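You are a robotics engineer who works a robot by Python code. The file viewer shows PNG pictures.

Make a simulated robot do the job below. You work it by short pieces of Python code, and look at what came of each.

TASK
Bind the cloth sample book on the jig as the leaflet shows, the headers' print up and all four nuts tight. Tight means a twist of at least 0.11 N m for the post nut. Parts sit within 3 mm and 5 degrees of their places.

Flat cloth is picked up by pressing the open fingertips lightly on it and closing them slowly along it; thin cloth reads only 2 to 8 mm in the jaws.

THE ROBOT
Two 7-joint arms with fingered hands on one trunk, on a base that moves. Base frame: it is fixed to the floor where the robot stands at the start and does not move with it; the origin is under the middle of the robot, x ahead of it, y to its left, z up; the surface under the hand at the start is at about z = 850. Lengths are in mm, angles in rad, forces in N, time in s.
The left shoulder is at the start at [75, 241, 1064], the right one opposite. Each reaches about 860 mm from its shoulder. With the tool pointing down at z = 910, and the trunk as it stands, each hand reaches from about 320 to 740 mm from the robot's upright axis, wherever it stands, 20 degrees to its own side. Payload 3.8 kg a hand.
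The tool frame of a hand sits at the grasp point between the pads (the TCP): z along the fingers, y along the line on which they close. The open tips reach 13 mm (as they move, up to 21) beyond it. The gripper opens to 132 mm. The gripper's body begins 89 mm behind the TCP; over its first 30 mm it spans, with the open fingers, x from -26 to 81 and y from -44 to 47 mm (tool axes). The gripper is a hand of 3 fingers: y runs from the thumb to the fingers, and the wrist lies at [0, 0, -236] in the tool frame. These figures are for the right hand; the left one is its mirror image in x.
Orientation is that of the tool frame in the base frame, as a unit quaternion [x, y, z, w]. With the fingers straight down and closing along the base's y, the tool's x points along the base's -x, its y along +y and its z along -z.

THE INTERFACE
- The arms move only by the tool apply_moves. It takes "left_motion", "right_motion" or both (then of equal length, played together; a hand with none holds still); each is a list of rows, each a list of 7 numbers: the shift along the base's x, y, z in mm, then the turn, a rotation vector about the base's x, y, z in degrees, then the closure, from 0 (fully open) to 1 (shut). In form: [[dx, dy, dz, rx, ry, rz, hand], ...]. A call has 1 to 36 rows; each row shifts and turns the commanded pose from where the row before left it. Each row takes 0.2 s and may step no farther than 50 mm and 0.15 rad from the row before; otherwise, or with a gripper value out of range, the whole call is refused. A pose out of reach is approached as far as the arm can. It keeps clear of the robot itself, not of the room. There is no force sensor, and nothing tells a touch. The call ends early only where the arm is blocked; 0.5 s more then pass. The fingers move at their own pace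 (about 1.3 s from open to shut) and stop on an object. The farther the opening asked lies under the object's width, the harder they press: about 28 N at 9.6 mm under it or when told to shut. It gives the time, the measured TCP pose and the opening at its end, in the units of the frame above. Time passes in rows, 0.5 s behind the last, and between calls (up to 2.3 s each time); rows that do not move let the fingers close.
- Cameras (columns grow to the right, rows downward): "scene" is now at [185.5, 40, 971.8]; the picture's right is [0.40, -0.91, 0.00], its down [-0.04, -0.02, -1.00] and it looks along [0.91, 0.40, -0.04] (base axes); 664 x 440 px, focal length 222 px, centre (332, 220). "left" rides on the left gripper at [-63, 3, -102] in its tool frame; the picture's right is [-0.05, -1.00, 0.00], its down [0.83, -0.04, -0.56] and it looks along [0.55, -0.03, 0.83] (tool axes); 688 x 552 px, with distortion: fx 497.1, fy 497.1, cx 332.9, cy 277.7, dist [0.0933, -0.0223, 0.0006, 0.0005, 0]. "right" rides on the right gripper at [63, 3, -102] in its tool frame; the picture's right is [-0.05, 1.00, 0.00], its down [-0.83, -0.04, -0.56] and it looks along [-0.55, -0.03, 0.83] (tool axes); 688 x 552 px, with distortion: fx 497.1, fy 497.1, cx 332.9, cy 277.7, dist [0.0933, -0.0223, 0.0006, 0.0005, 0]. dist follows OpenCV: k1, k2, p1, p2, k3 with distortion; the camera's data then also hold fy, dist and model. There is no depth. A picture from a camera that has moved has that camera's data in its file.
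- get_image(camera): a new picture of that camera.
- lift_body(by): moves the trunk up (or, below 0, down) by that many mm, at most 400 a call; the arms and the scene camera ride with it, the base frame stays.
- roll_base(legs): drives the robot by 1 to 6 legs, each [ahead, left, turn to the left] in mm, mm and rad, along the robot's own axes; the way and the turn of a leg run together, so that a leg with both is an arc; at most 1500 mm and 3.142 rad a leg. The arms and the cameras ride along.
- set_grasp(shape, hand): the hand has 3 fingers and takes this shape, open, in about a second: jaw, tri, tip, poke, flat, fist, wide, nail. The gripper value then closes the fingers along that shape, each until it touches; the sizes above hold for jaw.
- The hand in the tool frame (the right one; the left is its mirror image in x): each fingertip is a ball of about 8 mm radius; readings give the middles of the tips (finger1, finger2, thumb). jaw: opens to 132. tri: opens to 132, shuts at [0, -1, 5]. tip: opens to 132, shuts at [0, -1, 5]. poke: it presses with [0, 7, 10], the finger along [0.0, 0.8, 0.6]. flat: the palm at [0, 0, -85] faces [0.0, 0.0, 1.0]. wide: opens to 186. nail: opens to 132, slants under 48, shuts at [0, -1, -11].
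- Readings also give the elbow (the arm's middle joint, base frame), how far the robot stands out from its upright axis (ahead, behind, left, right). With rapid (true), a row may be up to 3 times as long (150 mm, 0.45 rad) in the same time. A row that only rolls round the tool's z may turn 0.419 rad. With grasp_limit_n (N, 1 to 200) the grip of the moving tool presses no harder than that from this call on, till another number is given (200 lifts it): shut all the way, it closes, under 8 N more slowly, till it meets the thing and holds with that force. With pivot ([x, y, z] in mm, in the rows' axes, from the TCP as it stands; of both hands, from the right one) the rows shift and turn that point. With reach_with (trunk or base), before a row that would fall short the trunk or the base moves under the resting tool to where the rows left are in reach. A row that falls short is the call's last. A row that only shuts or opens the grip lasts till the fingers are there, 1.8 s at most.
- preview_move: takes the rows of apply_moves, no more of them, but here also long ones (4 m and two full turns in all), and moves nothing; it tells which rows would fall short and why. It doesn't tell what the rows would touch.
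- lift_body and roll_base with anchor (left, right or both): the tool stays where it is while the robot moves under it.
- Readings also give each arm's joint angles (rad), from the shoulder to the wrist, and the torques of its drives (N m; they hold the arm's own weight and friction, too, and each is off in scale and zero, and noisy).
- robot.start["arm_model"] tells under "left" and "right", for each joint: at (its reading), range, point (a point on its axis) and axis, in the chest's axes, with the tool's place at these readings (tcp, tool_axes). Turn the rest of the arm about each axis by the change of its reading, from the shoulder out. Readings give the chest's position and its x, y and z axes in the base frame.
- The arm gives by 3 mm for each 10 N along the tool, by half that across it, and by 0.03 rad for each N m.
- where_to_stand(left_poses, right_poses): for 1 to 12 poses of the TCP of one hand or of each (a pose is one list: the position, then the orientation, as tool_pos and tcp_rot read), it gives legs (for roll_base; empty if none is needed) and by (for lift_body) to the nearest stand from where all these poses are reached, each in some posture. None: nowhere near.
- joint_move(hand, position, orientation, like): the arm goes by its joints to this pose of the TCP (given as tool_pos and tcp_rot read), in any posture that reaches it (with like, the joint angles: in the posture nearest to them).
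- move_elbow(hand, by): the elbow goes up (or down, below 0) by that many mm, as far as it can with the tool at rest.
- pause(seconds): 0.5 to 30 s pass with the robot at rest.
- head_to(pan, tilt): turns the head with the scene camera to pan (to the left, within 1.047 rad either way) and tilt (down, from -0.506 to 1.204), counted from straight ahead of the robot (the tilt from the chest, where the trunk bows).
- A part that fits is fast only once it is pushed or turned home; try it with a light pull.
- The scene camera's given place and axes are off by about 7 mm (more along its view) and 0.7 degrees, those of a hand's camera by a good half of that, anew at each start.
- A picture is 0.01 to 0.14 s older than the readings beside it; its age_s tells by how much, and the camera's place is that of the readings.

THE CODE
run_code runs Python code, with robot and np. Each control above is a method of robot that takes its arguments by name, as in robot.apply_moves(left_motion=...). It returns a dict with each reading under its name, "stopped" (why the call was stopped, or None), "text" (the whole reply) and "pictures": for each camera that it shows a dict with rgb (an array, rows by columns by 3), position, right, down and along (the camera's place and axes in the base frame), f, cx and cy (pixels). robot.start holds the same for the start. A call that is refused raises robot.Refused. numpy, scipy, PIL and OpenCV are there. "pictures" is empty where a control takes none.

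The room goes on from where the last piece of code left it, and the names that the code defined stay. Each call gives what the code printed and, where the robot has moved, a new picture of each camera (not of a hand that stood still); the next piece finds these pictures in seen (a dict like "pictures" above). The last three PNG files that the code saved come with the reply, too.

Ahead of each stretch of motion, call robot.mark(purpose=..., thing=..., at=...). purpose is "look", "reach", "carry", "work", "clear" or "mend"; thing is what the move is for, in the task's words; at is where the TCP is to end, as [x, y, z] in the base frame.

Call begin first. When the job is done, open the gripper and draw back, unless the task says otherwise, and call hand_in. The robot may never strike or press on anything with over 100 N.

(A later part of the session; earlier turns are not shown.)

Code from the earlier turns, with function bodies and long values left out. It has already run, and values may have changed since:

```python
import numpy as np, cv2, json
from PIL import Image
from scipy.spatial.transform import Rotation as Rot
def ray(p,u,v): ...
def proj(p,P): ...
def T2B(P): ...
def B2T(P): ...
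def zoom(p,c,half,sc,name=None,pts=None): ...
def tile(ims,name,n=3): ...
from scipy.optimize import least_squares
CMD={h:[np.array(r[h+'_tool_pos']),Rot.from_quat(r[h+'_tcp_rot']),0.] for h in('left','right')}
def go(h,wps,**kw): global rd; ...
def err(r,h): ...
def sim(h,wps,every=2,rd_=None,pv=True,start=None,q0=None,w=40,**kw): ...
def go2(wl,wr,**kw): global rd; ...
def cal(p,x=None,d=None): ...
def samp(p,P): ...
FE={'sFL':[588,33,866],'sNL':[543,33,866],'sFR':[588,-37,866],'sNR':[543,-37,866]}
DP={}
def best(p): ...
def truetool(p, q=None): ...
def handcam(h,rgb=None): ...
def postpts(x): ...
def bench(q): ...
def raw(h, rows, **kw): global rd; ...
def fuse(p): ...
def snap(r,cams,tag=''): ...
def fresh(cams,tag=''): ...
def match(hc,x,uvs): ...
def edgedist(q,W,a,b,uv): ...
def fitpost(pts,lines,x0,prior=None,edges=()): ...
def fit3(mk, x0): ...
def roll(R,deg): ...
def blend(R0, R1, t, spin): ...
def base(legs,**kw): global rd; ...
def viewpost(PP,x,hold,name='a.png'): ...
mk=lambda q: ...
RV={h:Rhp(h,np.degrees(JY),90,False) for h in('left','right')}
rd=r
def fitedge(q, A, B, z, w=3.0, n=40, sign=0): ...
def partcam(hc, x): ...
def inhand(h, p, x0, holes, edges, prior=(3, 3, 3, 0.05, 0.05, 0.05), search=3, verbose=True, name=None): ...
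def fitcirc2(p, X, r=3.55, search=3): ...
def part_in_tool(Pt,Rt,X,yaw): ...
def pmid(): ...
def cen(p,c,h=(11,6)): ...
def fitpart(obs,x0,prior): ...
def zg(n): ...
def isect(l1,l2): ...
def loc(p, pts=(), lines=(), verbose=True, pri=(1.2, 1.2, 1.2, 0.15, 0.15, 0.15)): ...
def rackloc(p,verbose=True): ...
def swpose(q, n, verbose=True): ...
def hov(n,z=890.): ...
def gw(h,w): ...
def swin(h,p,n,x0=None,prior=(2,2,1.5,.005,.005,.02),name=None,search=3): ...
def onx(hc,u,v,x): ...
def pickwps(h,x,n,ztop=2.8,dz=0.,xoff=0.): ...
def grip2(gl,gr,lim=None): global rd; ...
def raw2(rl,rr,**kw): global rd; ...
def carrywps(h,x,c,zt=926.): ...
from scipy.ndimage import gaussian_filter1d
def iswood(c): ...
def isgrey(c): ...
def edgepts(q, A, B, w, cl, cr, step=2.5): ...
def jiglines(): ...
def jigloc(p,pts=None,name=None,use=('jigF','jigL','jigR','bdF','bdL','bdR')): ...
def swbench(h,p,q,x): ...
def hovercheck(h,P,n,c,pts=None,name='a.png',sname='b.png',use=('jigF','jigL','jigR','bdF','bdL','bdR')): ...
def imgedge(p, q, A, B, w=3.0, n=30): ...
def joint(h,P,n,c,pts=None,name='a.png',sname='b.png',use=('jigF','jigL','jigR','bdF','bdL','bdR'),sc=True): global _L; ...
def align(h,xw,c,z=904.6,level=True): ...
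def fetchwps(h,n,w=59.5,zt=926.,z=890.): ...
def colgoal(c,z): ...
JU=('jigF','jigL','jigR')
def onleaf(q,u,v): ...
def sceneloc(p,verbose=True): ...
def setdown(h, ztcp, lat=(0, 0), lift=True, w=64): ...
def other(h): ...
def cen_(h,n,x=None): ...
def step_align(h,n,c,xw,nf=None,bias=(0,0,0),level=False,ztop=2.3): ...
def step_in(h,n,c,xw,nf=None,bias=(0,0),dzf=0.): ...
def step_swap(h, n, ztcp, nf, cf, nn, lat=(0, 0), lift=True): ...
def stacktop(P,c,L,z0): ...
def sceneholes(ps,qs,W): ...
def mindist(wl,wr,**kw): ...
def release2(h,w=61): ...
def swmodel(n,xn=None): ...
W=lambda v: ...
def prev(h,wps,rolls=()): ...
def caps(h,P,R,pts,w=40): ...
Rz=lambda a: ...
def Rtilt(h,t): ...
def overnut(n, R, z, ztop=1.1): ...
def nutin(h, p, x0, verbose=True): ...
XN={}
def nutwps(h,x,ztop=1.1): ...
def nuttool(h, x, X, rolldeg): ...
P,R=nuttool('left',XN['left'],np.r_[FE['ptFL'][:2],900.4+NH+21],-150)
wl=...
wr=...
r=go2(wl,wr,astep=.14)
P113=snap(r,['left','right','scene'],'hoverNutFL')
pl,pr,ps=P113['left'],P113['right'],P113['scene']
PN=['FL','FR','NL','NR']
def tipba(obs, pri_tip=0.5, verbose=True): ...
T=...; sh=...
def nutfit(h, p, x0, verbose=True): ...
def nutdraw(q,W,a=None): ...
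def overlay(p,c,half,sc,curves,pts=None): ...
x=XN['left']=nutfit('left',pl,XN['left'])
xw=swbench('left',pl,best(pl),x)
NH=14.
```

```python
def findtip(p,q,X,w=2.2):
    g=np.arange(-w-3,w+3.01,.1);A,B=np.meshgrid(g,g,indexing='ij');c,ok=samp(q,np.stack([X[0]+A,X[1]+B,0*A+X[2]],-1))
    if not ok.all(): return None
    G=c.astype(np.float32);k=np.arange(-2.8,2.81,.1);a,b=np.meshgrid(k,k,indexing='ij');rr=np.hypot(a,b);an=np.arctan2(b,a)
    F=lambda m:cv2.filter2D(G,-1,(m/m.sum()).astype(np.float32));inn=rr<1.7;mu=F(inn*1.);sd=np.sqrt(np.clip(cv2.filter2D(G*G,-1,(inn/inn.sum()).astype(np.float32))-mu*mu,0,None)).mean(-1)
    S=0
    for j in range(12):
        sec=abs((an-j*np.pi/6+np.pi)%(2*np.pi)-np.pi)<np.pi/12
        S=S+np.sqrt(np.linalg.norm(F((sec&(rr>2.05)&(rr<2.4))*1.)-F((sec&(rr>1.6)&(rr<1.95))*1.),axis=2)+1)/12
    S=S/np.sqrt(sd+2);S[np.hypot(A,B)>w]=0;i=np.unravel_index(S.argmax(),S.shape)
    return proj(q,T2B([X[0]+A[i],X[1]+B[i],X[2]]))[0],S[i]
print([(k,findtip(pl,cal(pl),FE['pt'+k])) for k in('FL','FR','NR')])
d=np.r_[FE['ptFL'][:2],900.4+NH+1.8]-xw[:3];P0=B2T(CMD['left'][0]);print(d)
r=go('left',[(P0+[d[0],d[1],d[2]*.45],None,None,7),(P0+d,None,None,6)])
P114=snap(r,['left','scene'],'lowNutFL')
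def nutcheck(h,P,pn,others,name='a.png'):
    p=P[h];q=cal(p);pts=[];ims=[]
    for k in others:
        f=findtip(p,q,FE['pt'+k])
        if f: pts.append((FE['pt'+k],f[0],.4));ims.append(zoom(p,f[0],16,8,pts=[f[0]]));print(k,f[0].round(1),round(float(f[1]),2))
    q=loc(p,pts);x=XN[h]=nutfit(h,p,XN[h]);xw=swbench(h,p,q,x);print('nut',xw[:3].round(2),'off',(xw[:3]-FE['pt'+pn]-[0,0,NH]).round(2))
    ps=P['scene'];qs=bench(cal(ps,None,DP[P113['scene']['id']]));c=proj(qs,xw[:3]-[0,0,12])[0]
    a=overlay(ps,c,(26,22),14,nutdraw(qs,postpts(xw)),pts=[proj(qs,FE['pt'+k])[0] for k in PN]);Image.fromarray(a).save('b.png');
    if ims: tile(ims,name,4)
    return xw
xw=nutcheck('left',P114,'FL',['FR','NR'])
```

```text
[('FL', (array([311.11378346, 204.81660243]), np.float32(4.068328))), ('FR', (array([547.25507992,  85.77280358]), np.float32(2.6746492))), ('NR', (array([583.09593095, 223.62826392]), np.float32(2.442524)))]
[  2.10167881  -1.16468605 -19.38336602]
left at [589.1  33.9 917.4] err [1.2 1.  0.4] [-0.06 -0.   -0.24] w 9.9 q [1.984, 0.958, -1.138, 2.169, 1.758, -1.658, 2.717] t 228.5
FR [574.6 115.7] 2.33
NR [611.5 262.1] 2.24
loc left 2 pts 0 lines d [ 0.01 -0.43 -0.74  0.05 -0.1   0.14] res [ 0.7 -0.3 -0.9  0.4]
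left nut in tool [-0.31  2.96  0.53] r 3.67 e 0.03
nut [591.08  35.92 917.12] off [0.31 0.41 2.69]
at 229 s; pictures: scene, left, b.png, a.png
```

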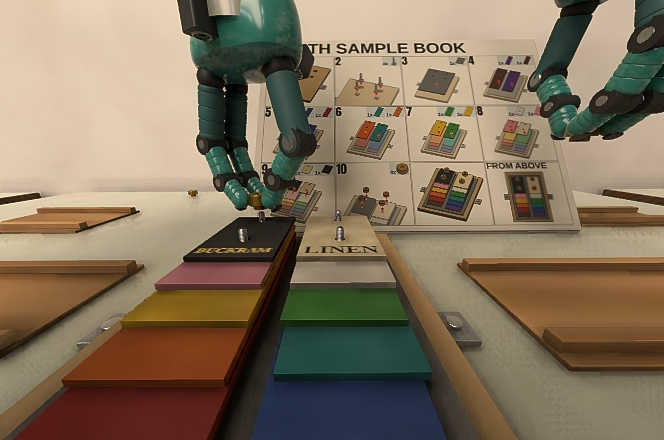

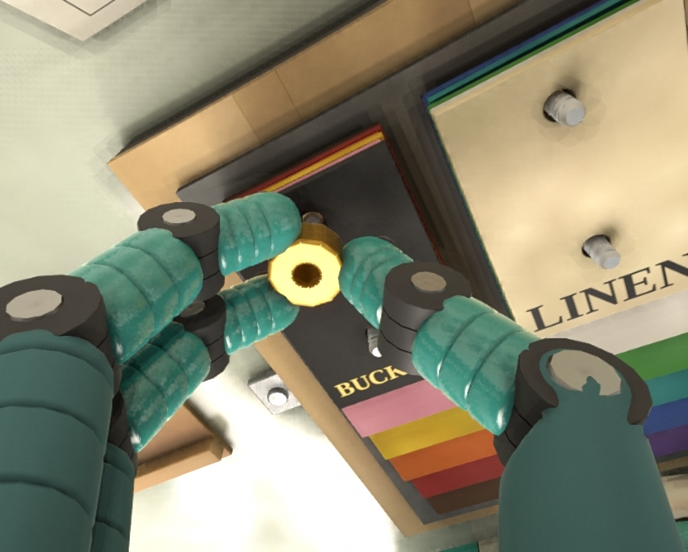

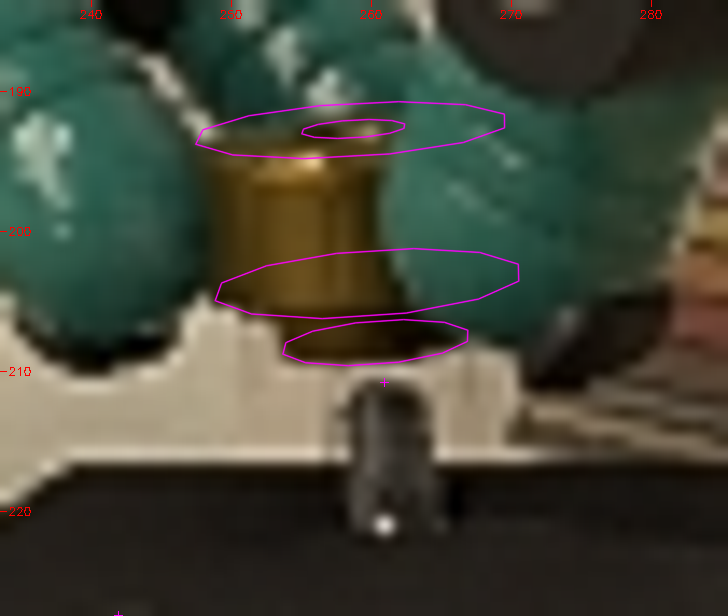

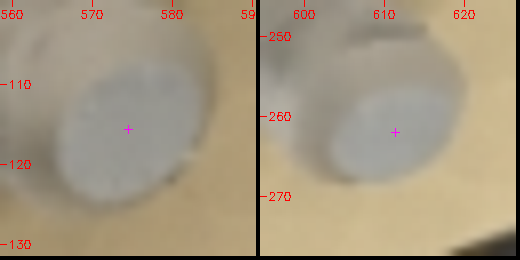

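```python
r=raw('left',[[-.3,-.4,-1.7,0,0,0,1],[0,0,-2,0,0,0,1],[0,0,-1.5,0,0,0,1]])
P115=snap(r,['left','scene'],'onFL');xw=nutcheck('left',P115,'FL',['FR','NR']);print(rd['left_fingertips'],rd['left_joint torques'])
```

```text
left at [587.7  32.4 912.5] err [ 0.1 -0.2  0.7] [-0.06 -0.   -0.24] w 9.9 q [1.977, 0.953, -1.145, 2.171, 1.747, -1.653, 2.719] t 229.3
FR [578.3 122.1] 2.36
NR [615.1 270.9] 2.31
loc left 2 pts 0 lines d [-0.37 -0.77 -1.33  0.02 -0.03  0.04] res [ 0.2 -0.3 -0.3  0.3]
left nut in tool [-0.31  2.98  0.53] r 3.64 e 0.02
nut [590.94  35.13 912.98] off [ 0.17 -0.38 -1.45]
[[-11.9, 12.9, 5.2], [11.7, 13.3, 5.3], [0.1, -13.3, 4.0]] [13.38, 3.66, 4.55, -0.5, -0.11, 0.01, 0.05]
at 229 s; pictures: scene, left, b.png, a.png
```

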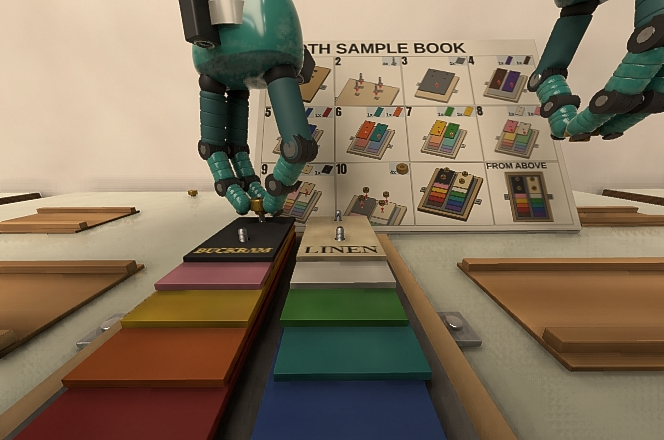

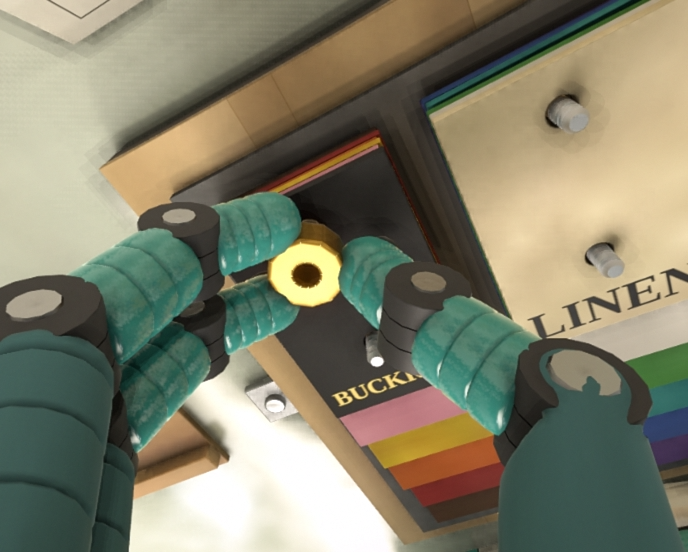

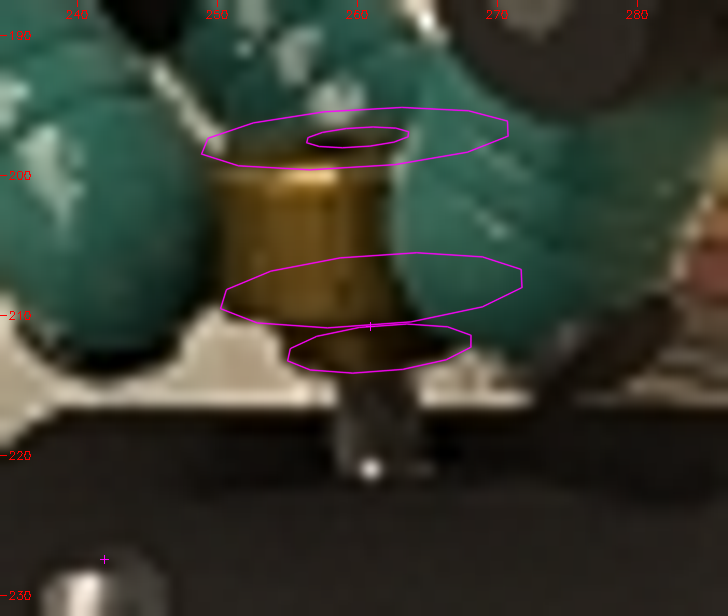

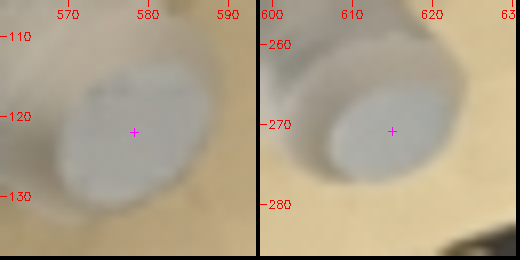

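```python
RAPID={}
def twistrows(h,deg,dz,g,piv,n=None,P=None,R=None,lat=(0,0)):
    # clockwise (from above) about the vertical through the tool point piv
    P=CMD[h][0] if P is None else P;R=CMD[h][1] if R is None else R;n=n or int(np.ceil(abs(deg)/23.6+1));w=np.ones(n);w[0]=w[-1]=.5;t=np.r_[0,np.cumsum(w)]/w.sum();C=P+R.apply(piv)
    Rs=[Rot.from_rotvec([0,0,-np.radians(deg)*a])*R for a in t];dzs=dz(t) if callable(dz) else dz*t;Ps=[C+T2B([lat[0]*a,lat[1]*a,z])-Q.apply(piv) for Q,z,a in zip(Rs,dzs,t)]
    return [list(map(float,np.r_[Ps[i+1]-Ps[i],0,0,-deg*(t[i+1]-t[i]),g])) for i in range(n)],Ps[-1],Rs[-1]
def play(h,rows,**kw):
    global rd
    try: r=robot.apply_moves(**{h+'_motion':rows},**RAPID,**kw)
    except robot.Refused as e:
        print('refused:',e);RAPID['rapid']=True;r=robot.apply_moves(**{h+'_motion':rows},**RAPID,**kw)
    if r['stopped'] or 'short' in r['text']: print('!!',r['text'].split('\n')[-3:],r['stopped'])
    for w in rows: CMD[h]=[CMD[h][0]+w[:3],Rot.from_rotvec(np.radians(w[3:6]))*CMD[h][1],w[6]]
    rd=r;err(r,h);print('   tips',r[h+'_fingertips'],'tq',r[h+'_joint torques']);return r
robot.mark(purpose='work',thing='post nut on the far left post',at=CMD['left'][0].tolist())
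rows,_,_=twistrows('left',310,-1.,1,XN['left'][:3]);print(len(rows),np.round(rows[3],2));print(robot.preview_move(left_motion=rows)['text'])
r=play('left',rows)
P116=snap(r,['left','scene'],'twFL1');xw=nutcheck('left',P116,'FL',['FR','NR','NL'])
```

```text
15 [ -0.22   1.13  -0.07   0.     0.   -22.14   1.  ]
every row is in reach
left fingertips at the last pose, as now bent (base frame): [[530.0, 282.0, 906.0], [512.0, 266.0, 906.0], [539.0, 255.0, 907.0]]
left at [592.4  33.8 911.1] err [2.3 1.7 0.3] [ 0.39  0.06 -0.31] w 9.3 q [1.873, 0.897, -1.018, 2.152, 1.703, -1.772, -2.683] t 232.8
   tips [[-11.9, 12.9, 5.2], [11.7, 13.3, 5.3], [0.1, -13.3, 4.0]] tq [13.99, 3.24, 4.75, -0.59, -0.07, -0.01, 0.05]
FR [538.4 329.4] 1.68
NR [457.4 431.4] 2.53
NL [255.6 373. ] 4.17
loc left 3 pts 0 lines d [ 0.34 -0.17  0.1   0.13  0.07  0.26] res [-0.1 12.9  0.9 -1.4 -0.6 -0.7]
left nut in tool [-0.63  3.03  0.53] r 3.5 e 0.05
nut [591.15  35.88 909.72] off [ 0.38  0.36 -4.71]
at 233 s; pictures: scene, left, b.png, a.png
```

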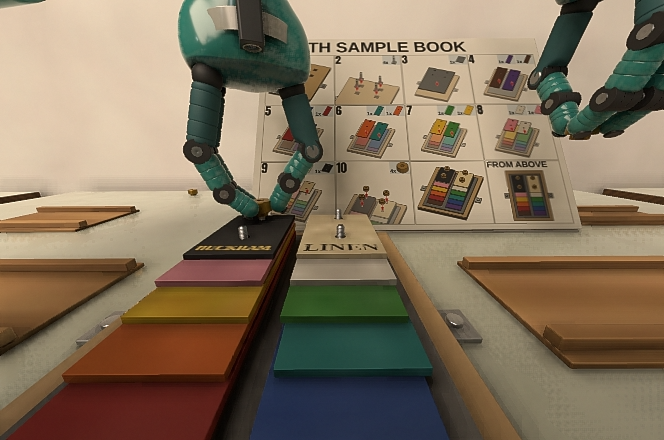

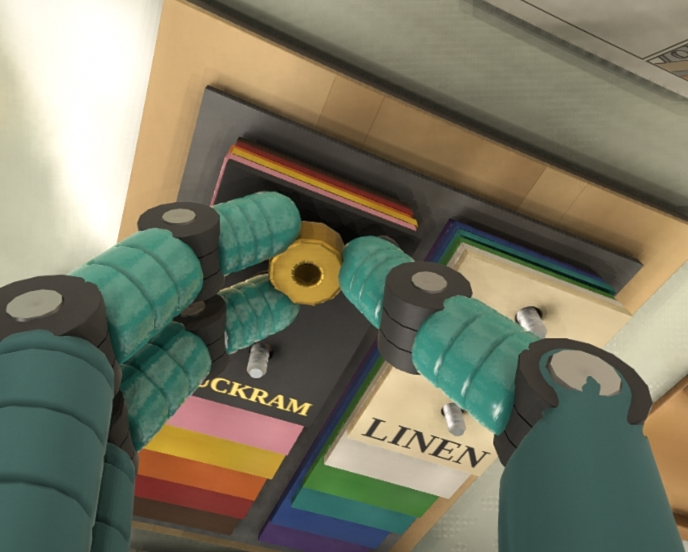

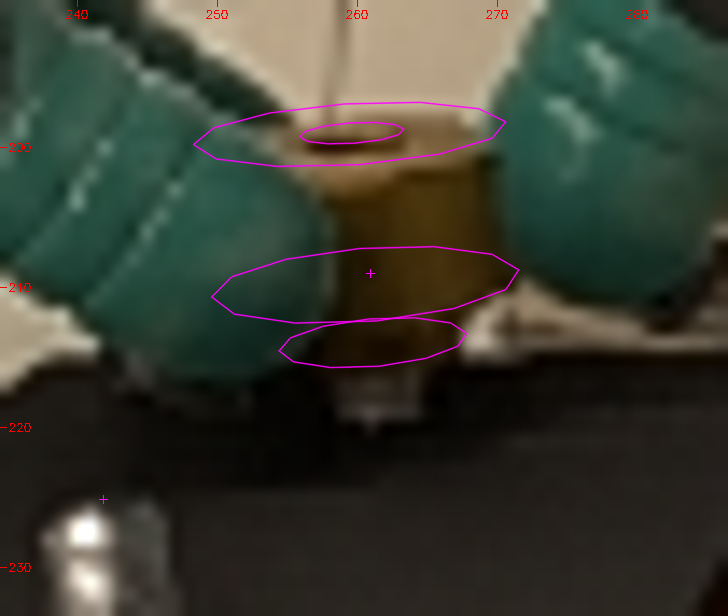

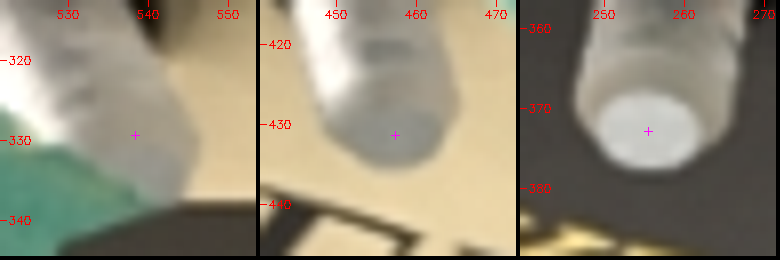

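```python
r=play('left',[[0,0,0,0,0,0,gw('left',25)]])
P117=snap(r,['left','scene'],'openFL1');x_end=nutfit('left',P117['left'],XN['left'])
rows,_,_=twistrows('left',-310,-.3,gw('left',25),XN['left'][:3])
r=play('left',rows)
P118=snap(r,['left','scene'],'backFL1');x_back=nutfit('left',P118['left'],XN['left'])
def scenenut(P,pn,z0,name='b.png'):
    ps=P['scene'];qs=bench(cal(ps,None,DP[P113['scene']['id']]));X=np.r_[FE['pt'+pn][:2],z0];c=proj(qs,X-[0,0,8])[0]
    return overlay(ps,c,(26,20),12,nutdraw(qs,postpts(np.r_[X,0,0,0])),pts=[proj(qs,FE['pt'+k])[0] for k in PN])
tile([scenenut(P117,'FL',909),scenenut(P118,'FL',909)],'b.png',2)
```

```text
left at [592.   32.4 910. ] err [ 1.9  0.3 -0.8] [ 0.4   0.17 -0.06] w 23.7 q [1.874, 0.899, -1.018, 2.152, 1.705, -1.772, -2.679] t 233.9
   tips [[-11.6, 20.0, 4.7], [12.5, 20.1, 5.0], [-0.3, -22.3, 4.1]] tq [13.55, 3.45, 4.44, -0.41, -0.05, -0.06, 0.02]
left nut in tool [-0.99  2.98  0.53] r 3.48 e 0.05
left at [589.7  34.3 910.4] err [ 2.1  1.5 -0.1] [ 0.29 -0.05  0.22] w 24.3 q [2.086, 0.986, -1.299, 2.171, 1.778, -1.538, 2.702] t 237.5
   tips [[-11.6, 20.0, 4.7], [12.5, 20.1, 5.0], [-0.3, -22.3, 4.1]] tq [13.28, 3.22, 4.49, -0.58, -0.08, -0.01, 0.03]
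left nut in tool [-0.95  2.09  0.53] r 3.56 e 0.04
at 237 s; pictures: scene, left, b.png
```

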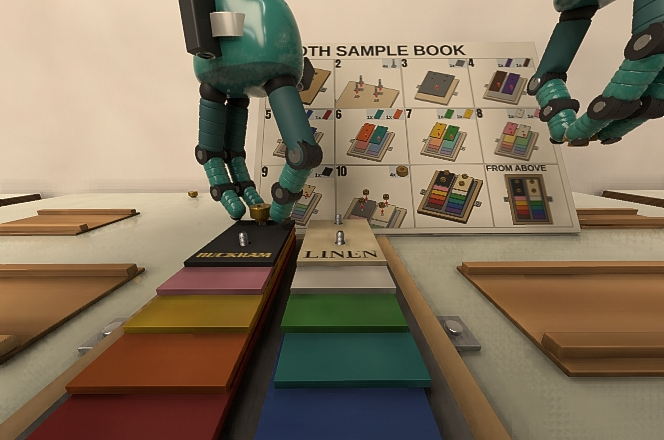

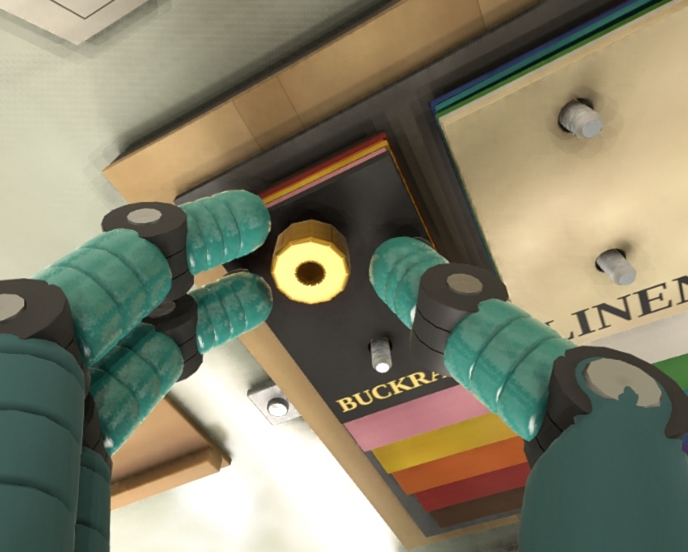

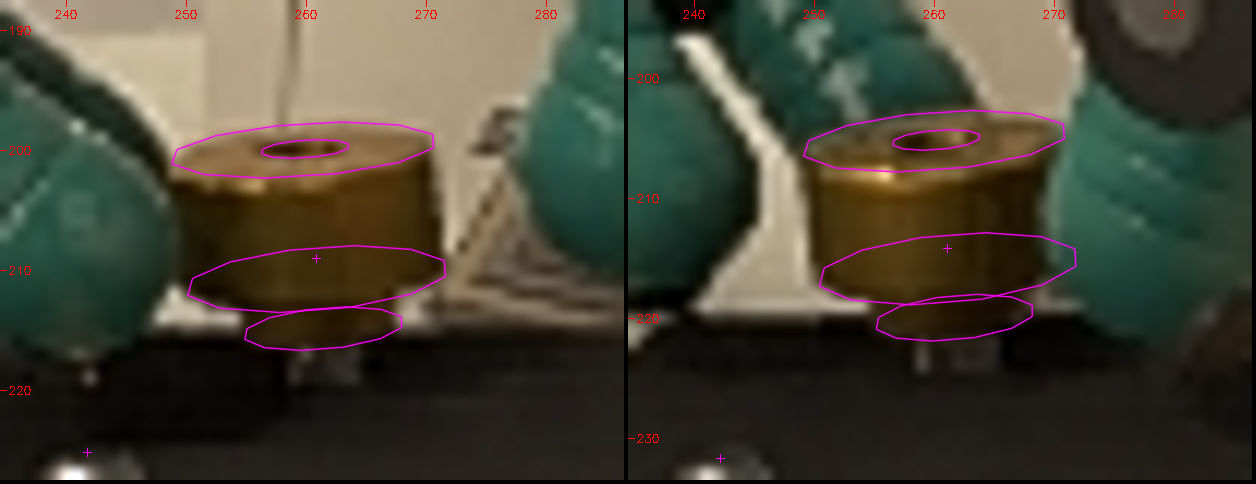

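```python
PIV={'left':np.array([-.3,2.9,1.5])}
rows,_,_=twistrows('left',270,-3.1,1,PIV['left'])
r=play('left',[[0,0,0,0,0,0,1]]+rows,grasp_limit_n=12)
P119=snap(r,['left','scene'],'twFL2');x=nutfit('left',P119['left'],XN['left'])
tile([scenenut(P119,'FL',905.5),zoom(P119['left'],(305,265),(60,60),4)],'b.png',2)
```

```text
left at [593.   33.3 909.3] err [ 1.3 -0.2  1.9] [ 0.12  0.25 -0.1 ] w 8.2 q [1.876, 0.909, -1.045, 2.147, 1.703, -1.742, -1.998] t 241.5
   tips [[-12.5, 12.9, 4.8], [10.9, 11.1, 4.6], [-0.4, -13.3, 4.0]] tq [12.47, 2.59, 3.9, -0.49, -0.17, 0.07, -0.07]
left nut in tool [-0.5   3.06  0.53] r 3.24 e 0.04
at 241 s; pictures: scene, left, b.png
```

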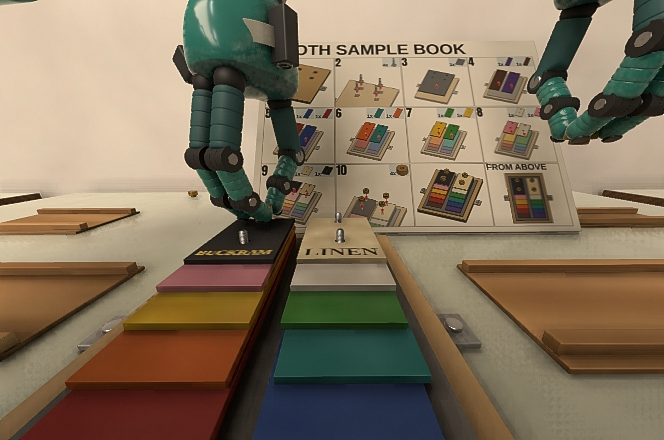

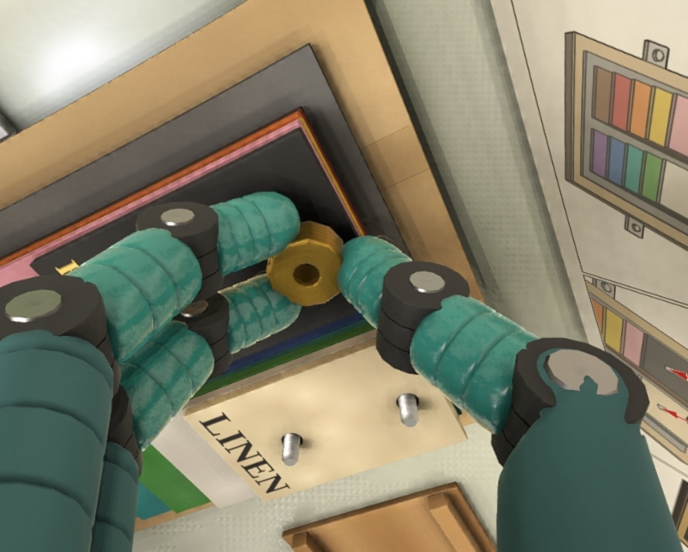

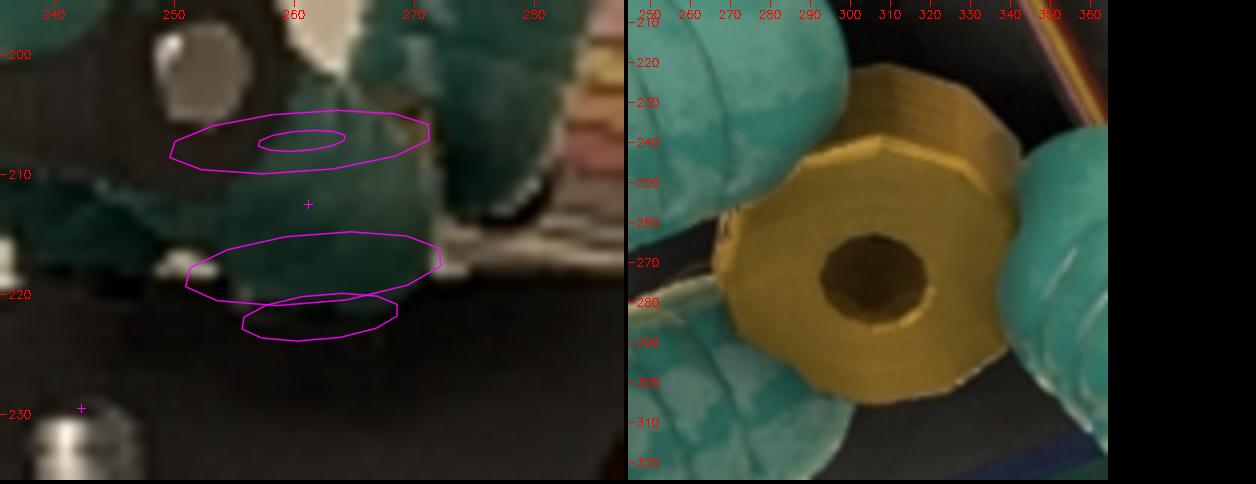

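```python
def polyang(h,p,x):
    # angle (mod 30 deg, seen from above, in the tool) of the nut's twelve-sided top outline
    pc=partcam(handcam(h,p['rgb']),np.r_[x[:3],XN[h][3:]]);an=np.radians(np.arange(0,360,1.5));t=np.arange(8.2,10.8,.04)
    c,ok=samp(pc,np.stack([t[None]*np.cos(an)[:,None],t[None]*np.sin(an)[:,None],0*t[None]*an[:,None]],-1));g=np.linalg.norm(gaussian_filter1d(c,3,axis=1,order=1,mode='nearest'),axis=2)
    brass=lambda c:(c[...,0]>c[...,2]*1.5)&(c[...,0]>=c[...,1]*.98);use=brass(c[:,12])&~brass(c[:,-1]);r=t[g.argmax(1)]
    def f(v): return (v[0]/np.cos((an-v[3]+np.pi/12)%(np.pi/6)-np.pi/12)+v[1]*np.cos(an)+v[2]*np.sin(an)-r)[use]
    o=min((least_squares(f,[9.4,0,0,a],loss='cauchy',f_scale=.06) for a in np.radians([0,7,15,22])),key=lambda o:o.cost)
    return round(np.degrees(o.x[3])%30,1),int(use.sum()),o.x[:3].round(2),round(np.median(abs(o.fun)),3)
for P,xx in((P115,XN['left']),(P116,XN['left']),(P118,x_back),(P119,x)): print(polyang('left',P['left'],nutfit('left',P['left'],xx,False)))
rows,_,_=twistrows('left',12,.4,1,PIV['left'],n=2)
r=play('left',[[0,0,0,0,0,0,1]]+rows,grasp_limit_n=22)
P120=snap(r,['left','scene'],'twFL3');x=nutfit('left',P120['left'],XN['left']);print(polyang('left',P120['left'],x))
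tile([zoom(P['left'],(305,265),(60,60),5) for P in(P119,P120)],'b.png',2)
```

```text
(np.float64(24.9), 149, array([9.07, 0.14, 0.23]), np.float64(0.065))
(np.float64(26.8), 146, array([ 8.8 ,  0.02, -0.11]), np.float64(0.139))
(np.float64(17.1), 127, array([ 9.22, -0.22,  0.01]), np.float64(0.071))
(np.float64(13.0), 155, array([ 9.37, -0.06,  0.22]), np.float64(0.127))
left at [594.4  33.  909.1] err [ 3.1 -0.   1.3] [ 0.15  0.15 -0.09] w 9.0 q [1.866, 0.904, -1.035, 2.149, 1.698, -1.754, -2.204] t 242.4
   tips [[-12.5, 12.9, 4.8], [10.9, 11.1, 4.6], [-1.4, -12.1, 3.8]] tq [12.61, 2.76, 4.15, -0.31, -0.06, -0.11, -0.05]
left nut in tool [-0.11  3.25  0.53] r 3.25 e 0.03
(np.float64(12.7), 130, array([ 9.48, -0.26,  0.31]), np.float64(0.107))
at 242 s; pictures: scene, left, b.png
```

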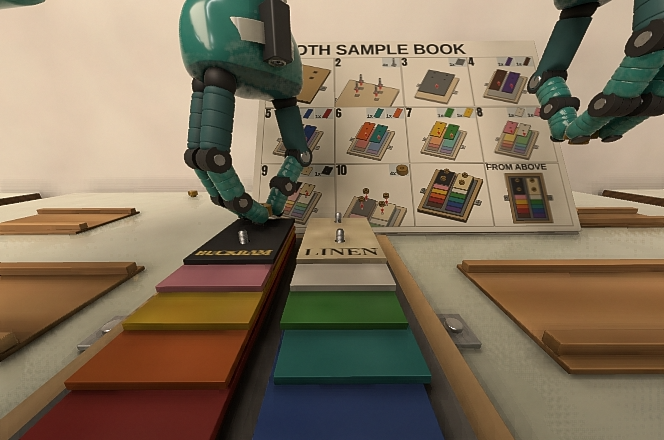

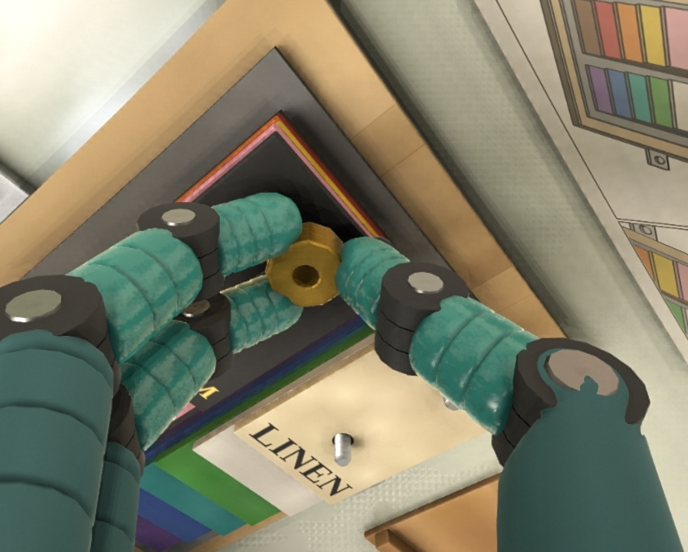

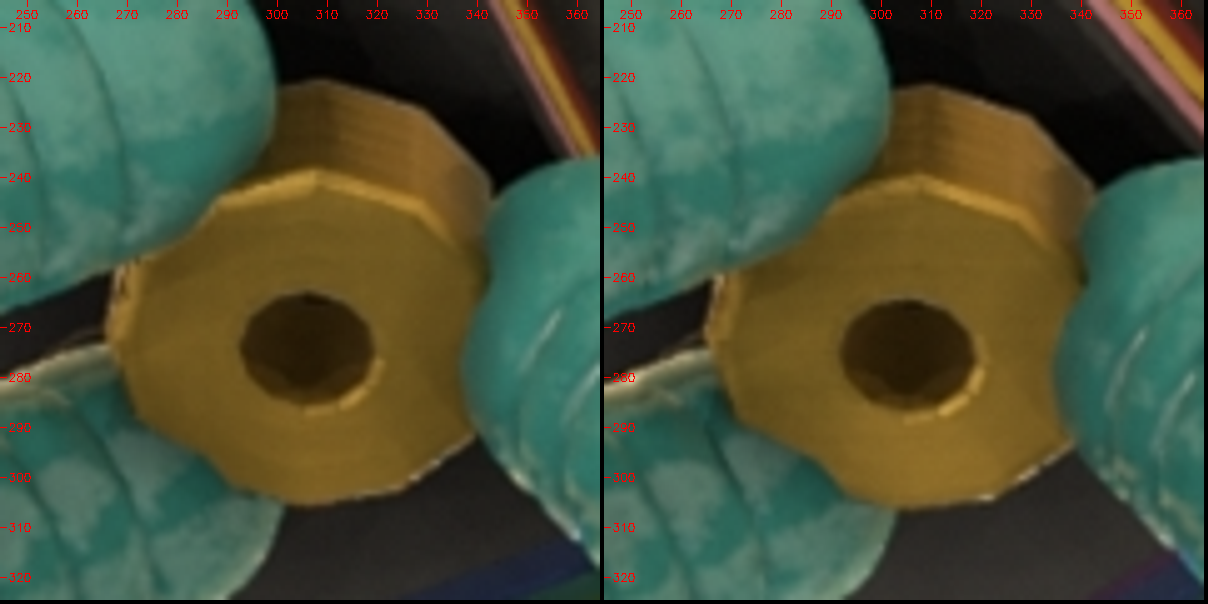

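```python
def nutz(h,p,pn,others,x):
    q=cal(p);pts=[]
    for k in others:
        f=findtip(p,q,FE['pt'+k])
        if f and f[1]>2.1: pts.append((FE['pt'+k],f[0],.4))
    q=jigloc(p,None,None,JU) if len(pts)<2 else loc(p,pts,verbose=False)
    qb=bench(q);uv=proj(handcam(h),x[:3])[0];d=ray(qb,*uv);o=qb['position'];T=FE['pt'+pn]
    t=((T[:2]-o[:2])@d[:2])/(d[:2]@d[:2]);X=o+d*t;print(len(pts),'tips; TCP',B2T(truetool(p,q)[0]).round(2),'nut top',X.round(2));return X[2]
for P,oth in((P115,['FR','NR','NL']),(P117,['NR','NL']),(P118,['FR','NR','NL']),(P119,['FR','NR']),(P120,['NR'])):
    nutz('left',P['left'],'FL',oth,nutfit('left',P['left'],XN['left'],False))
tile([scenenut(P,'FL',907) for P in(P119,P120)],'b.png',2)
pr=fresh(['right'])['right'];zoom(pr,(400,520),(70,30),6,'a.png');
```

```text
3 tips; TCP [588.98  32.66 913.34] nut top [590.57  35.2  912.47]
2 tips; TCP [591.95  33.05 911.  ] nut top [590.68  35.83 908.58]
3 tips; TCP [589.86  34.02 910.84] nut top [590.97  35.83 908.97]
2 tips; TCP [594.15  33.21 908.71] nut top [591.61  34.97 907.82]
loc left 0 pts 2 lines d [-0.3   0.44  0.28 -0.01  0.09 -0.23] res [ 1.1 -1.3  0.2 -0.2]
[('jigF', 30), ('jigL', 33)]
1 tips; TCP [592.32  32.43 908.74] nut top [590.79  35.5  909.98]
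at 242 s; pictures: b.png, a.png
```

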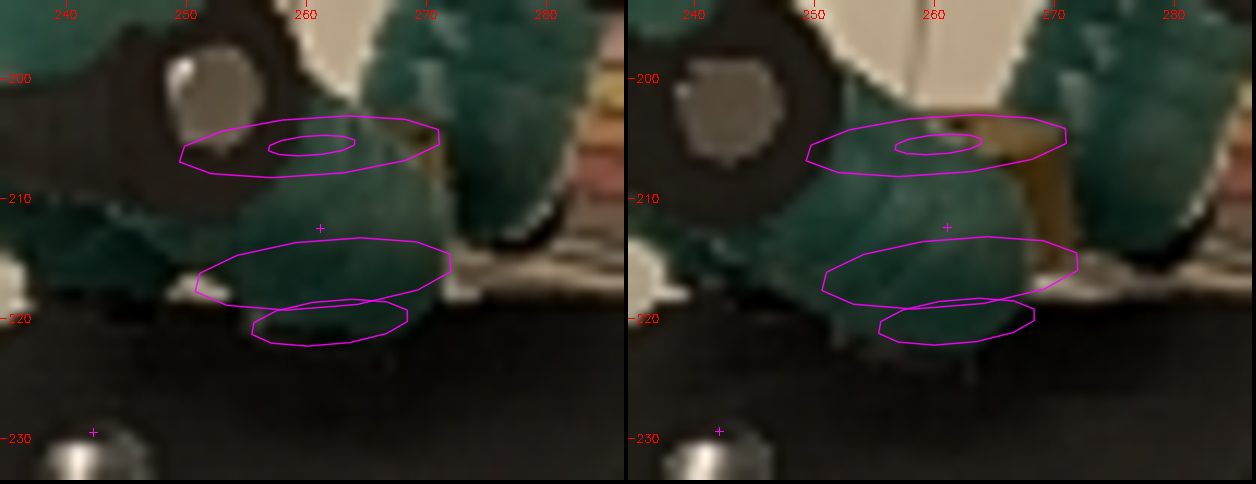

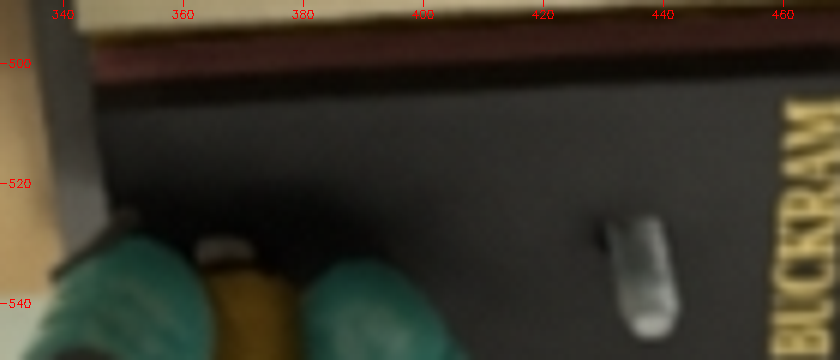

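```python
def stroke(h,deg,dz,lim,back=None,bdz=0.,w=25,lat=(0,0)):
    if back:
        rows,_,_=twistrows(h,-back,bdz,gw(h,w),PIV[h],lat=lat);play(h,[[0,0,0,0,0,0,gw(h,w)]]+rows)
        Pb=snap(rd,[h,'scene'],'back')
    else: Pb=None
    rows,_,_=twistrows(h,deg,dz,1,PIV[h]);r=play(h,[[0,0,0,0,0,0,1]]+rows,grasp_limit_n=lim)
    return Pb,snap(r,[h,'scene'],'stroke')
rows,_,_=twistrows('left',28,.3,1,PIV['left'],n=2);play('left',rows)
Pb,Pe=stroke('left',310,-1.1,14,back=310,bdz=.7)
for P in(Pb,Pe):
    x=nutfit('left',P['left'],XN['left']);print(polyang('left',P['left'],x))
nutz('left',Pb['left'],'FL',['FR','NR','NL'],nutfit('left',Pb['left'],XN['left'],False));nutz('left',Pe['left'],'FL',['NR','NL'],nutfit('left',Pe['left'],XN['left'],False))
tile([scenenut(P,'FL',907) for P in(Pb,Pe)],'b.png',2)
```

```text
left at [591.4  32.6 909.3] err [1.4 0.3 1.2] [ 0.39  0.06 -0.2 ] w 9.0 q [1.862, 0.897, -1.026, 2.155, 1.693, -1.765, -2.681] t 243.2
   tips [[-12.5, 12.9, 4.8], [10.9, 11.1, 4.6], [-1.4, -12.1, 3.8]] tq [13.04, 2.71, 4.44, -0.23, 0.03, -0.26, -0.02]
left at [589.2  34.1 909.5] err [1.6 1.3 0.7] [ 0.04 -0.31 -0.12] w 23.5 q [2.115, 0.997, -1.307, 2.182, 1.791, -1.529, 2.704] t 247.7
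   tips [[-12.0, 20.0, 4.4], [12.1, 19.7, 4.6], [0.1, -20.8, 4.3]] tq [12.72, 2.44, 4.25, -1.18, -0.14, 0.01, -0.03]
left at [591.9  32.7 907.4] err [ 1.8  0.4 -0.3] [ 0.28 -0.05 -0.06] w 8.2 q [1.864, 0.897, -1.021, 2.157, 1.695, -1.768, -2.681] t 251.7
   tips [[-11.9, 13.4, 6.3], [11.3, 12.4, 4.8], [-0.1, -13.1, 3.9]] tq [13.46, 2.8, 4.64, -0.11, -0.15, -0.3, -0.06]
left nut in tool [-1.59  2.44  0.53] r 3.62 e 0.03
(np.float64(3.5), 119, array([9.07, 0.02, 0.04]), np.float64(0.066))
left nut in tool [-0.5   3.05  0.53] r 3.56 e 0.05
(np.float64(0.7), 170, array([ 9.52, -0.25,  0.53]), np.float64(0.129))
2 tips; TCP [588.73  34.23 909.34] nut top [590.95  35.78 908.14]
2 tips; TCP [591.81  33.07 907.7 ] nut top [590.65  35.94 906.24]
at 252 s; pictures: scene, left, b.png
```

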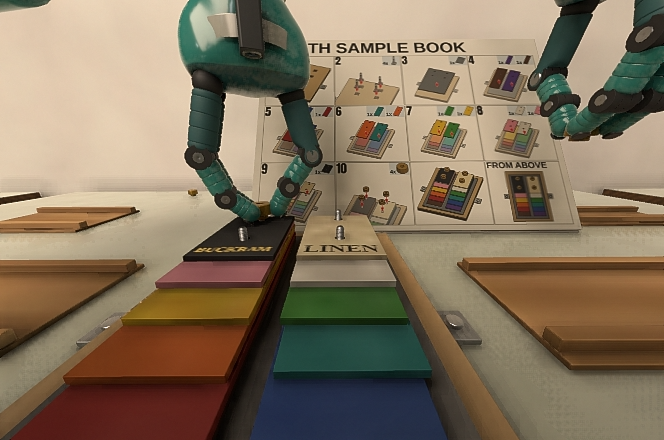

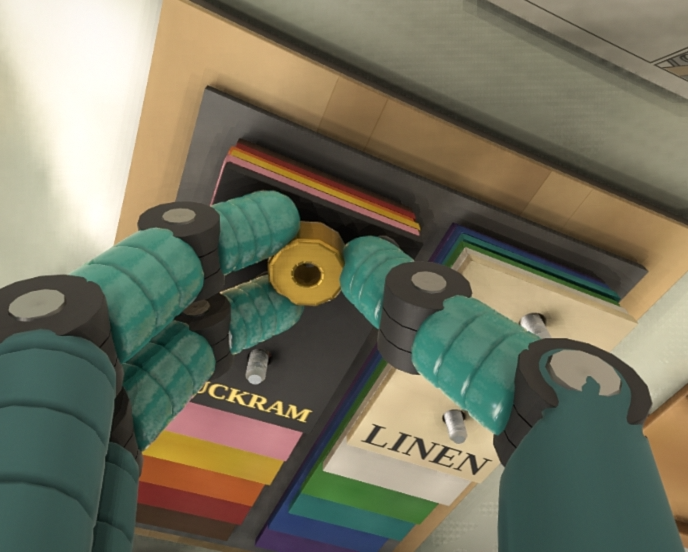

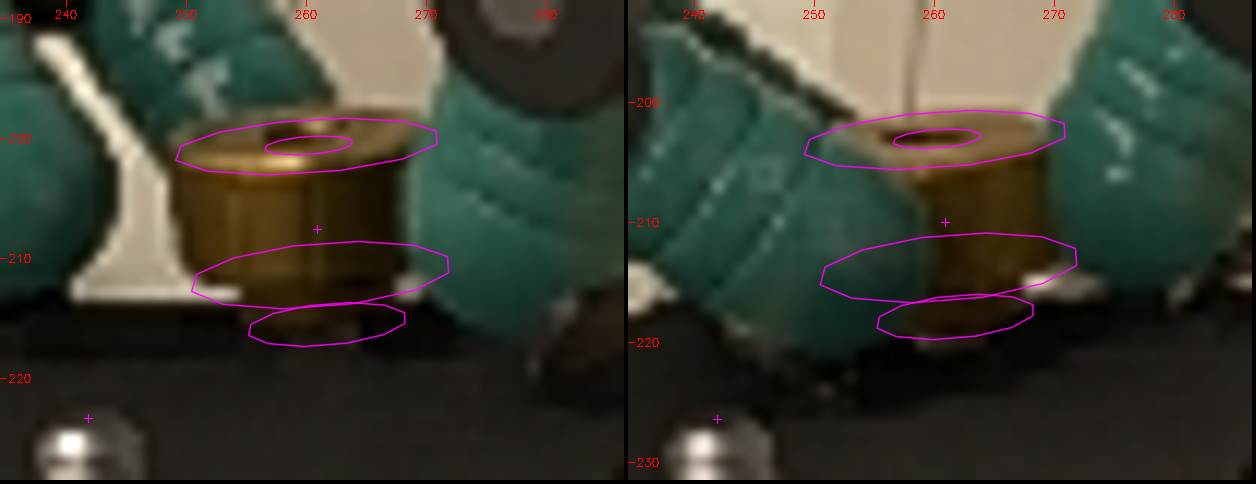

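```python
def report(h,pn,Pb,Pe,z0,ob,oe):
    for P,oth in((Pb,ob),(Pe,oe)):
        if P is None: continue
        x=nutfit(h,P[h],XN[h],False);print('poly',polyang(h,P[h],x)[0],'xy',x[:2].round(2),end=' ');nutz(h,P[h],pn,oth,x)
    tile([scenenut(P,pn,z0) for P in(Pb,Pe) if P is not None],'b.png',2)
Pb,Pe=stroke('left',310,-.9,14,back=310,bdz=.4)
report('left','FL',Pb,Pe,906,['FR','NR','NL'],['NR','NL'])
```

```text
left at [589.7  31.8 906.5] err [ 2.1 -1.  -1.6] [ 0.14 -0.1   0.11] w 24.4 q [2.087, 0.988, -1.293, 2.176, 1.775, -1.538, 2.705] t 256.2
   tips [[-11.6, 19.8, 4.2], [11.6, 19.7, 5.5], [0.0, -21.2, 4.2]] tq [13.15, 3.34, 4.81, -1.08, 0.03, 0.03, 0.02]
left at [593.6  32.4 907.4] err [3.6 0.1 0.2] [ 0.17  0.07 -0.2 ] w 10.8 q [1.861, 0.897, -1.026, 2.155, 1.689, -1.761, -2.684] t 260.3
   tips [[-12.5, 13.3, 5.3], [12.1, 13.2, 3.2], [-0.2, -11.8, 3.0]] tq [13.5, 2.87, 4.5, -0.43, 0.06, -0.36, -0.06]
poly 20.3 xy [0.71 2.61] 3 tips; TCP [590.02  33.56 907.19] nut top [591.06  35.96 907.28]
poly 15.1 xy [0.21 4.08] 2 tips; TCP [591.82  32.07 905.96] nut top [590.64  35.97 906.08]
at 260 s; pictures: scene, b.png
```

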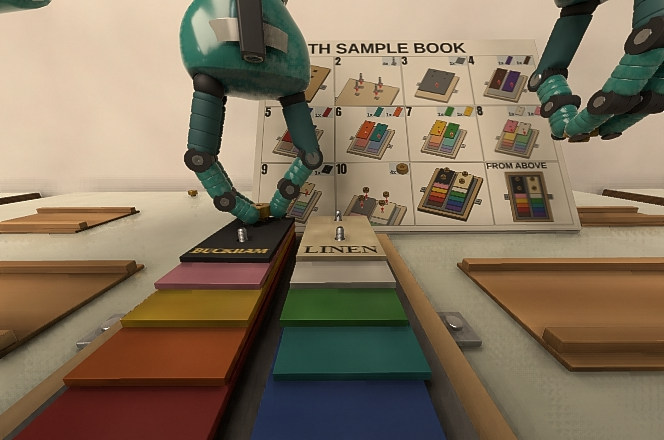

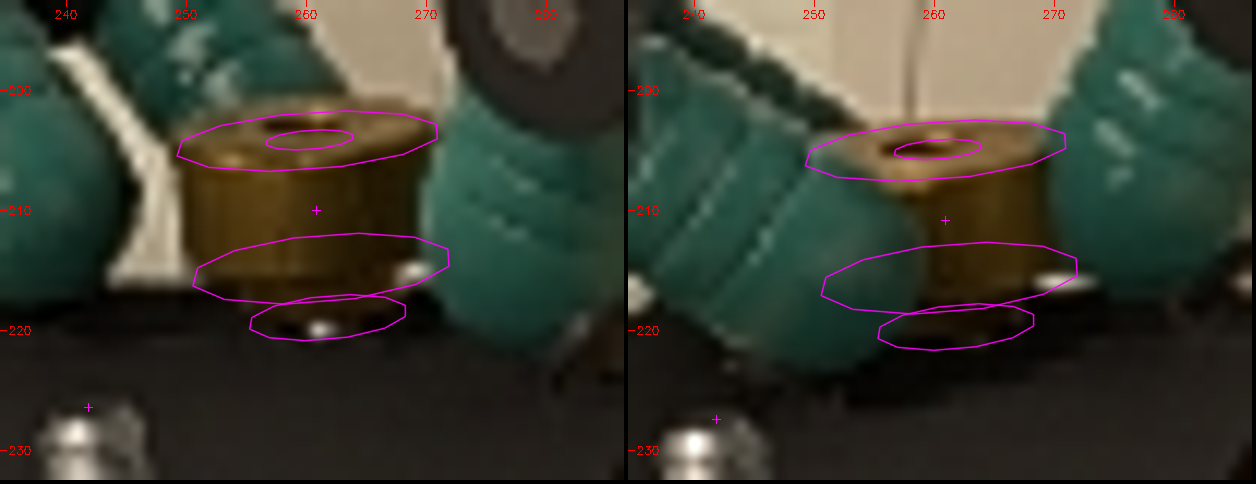

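```python
Pb,Pe=stroke('left',270,-.5,14,back=310,bdz=1.7)
report('left','FL',Pb,Pe,905.5,['FR','NR','NL'],['FR','NR'])
```

```text
left at [589.6  33.3 907.1] err [ 2.   0.5 -1.8] [ 0.09  0.05 -0.24] w 25.0 q [2.105, 0.991, -1.309, 2.176, 1.784, -1.529, 2.7] t 264.8
   tips [[-11.5, 20.4, 5.0], [11.7, 21.5, 4.9], [0.6, -20.6, 4.1]] tq [12.65, 2.51, 4.56, -1.05, -0.03, -0.06, -0.05]
left at [593.9  33.6 905.3] err [ 2.2  0.2 -3.1] [ 0.27  0.18 -0.42] w 10.3 q [1.876, 0.911, -1.052, 2.147, 1.7, -1.737, -2.005] t 269.9
   tips [[-11.9, 13.1, 4.9], [12.1, 12.5, 4.7], [-0.6, -11.7, 4.1]] tq [14.86, 3.33, 4.99, 0.12, 0.14, 0.24, 0.06]
poly 9.5 xy [0.41 2.65] 2 tips; TCP [590.35  33.67 908.15] nut top [591.24  36.23 907.45]
poly 4.8 xy [0.05 3.34] 2 tips; TCP [593.28  33.71 906.42] nut top [590.56  35.66 906.44]
at 271 s; pictures: scene, right, left, b.png
```

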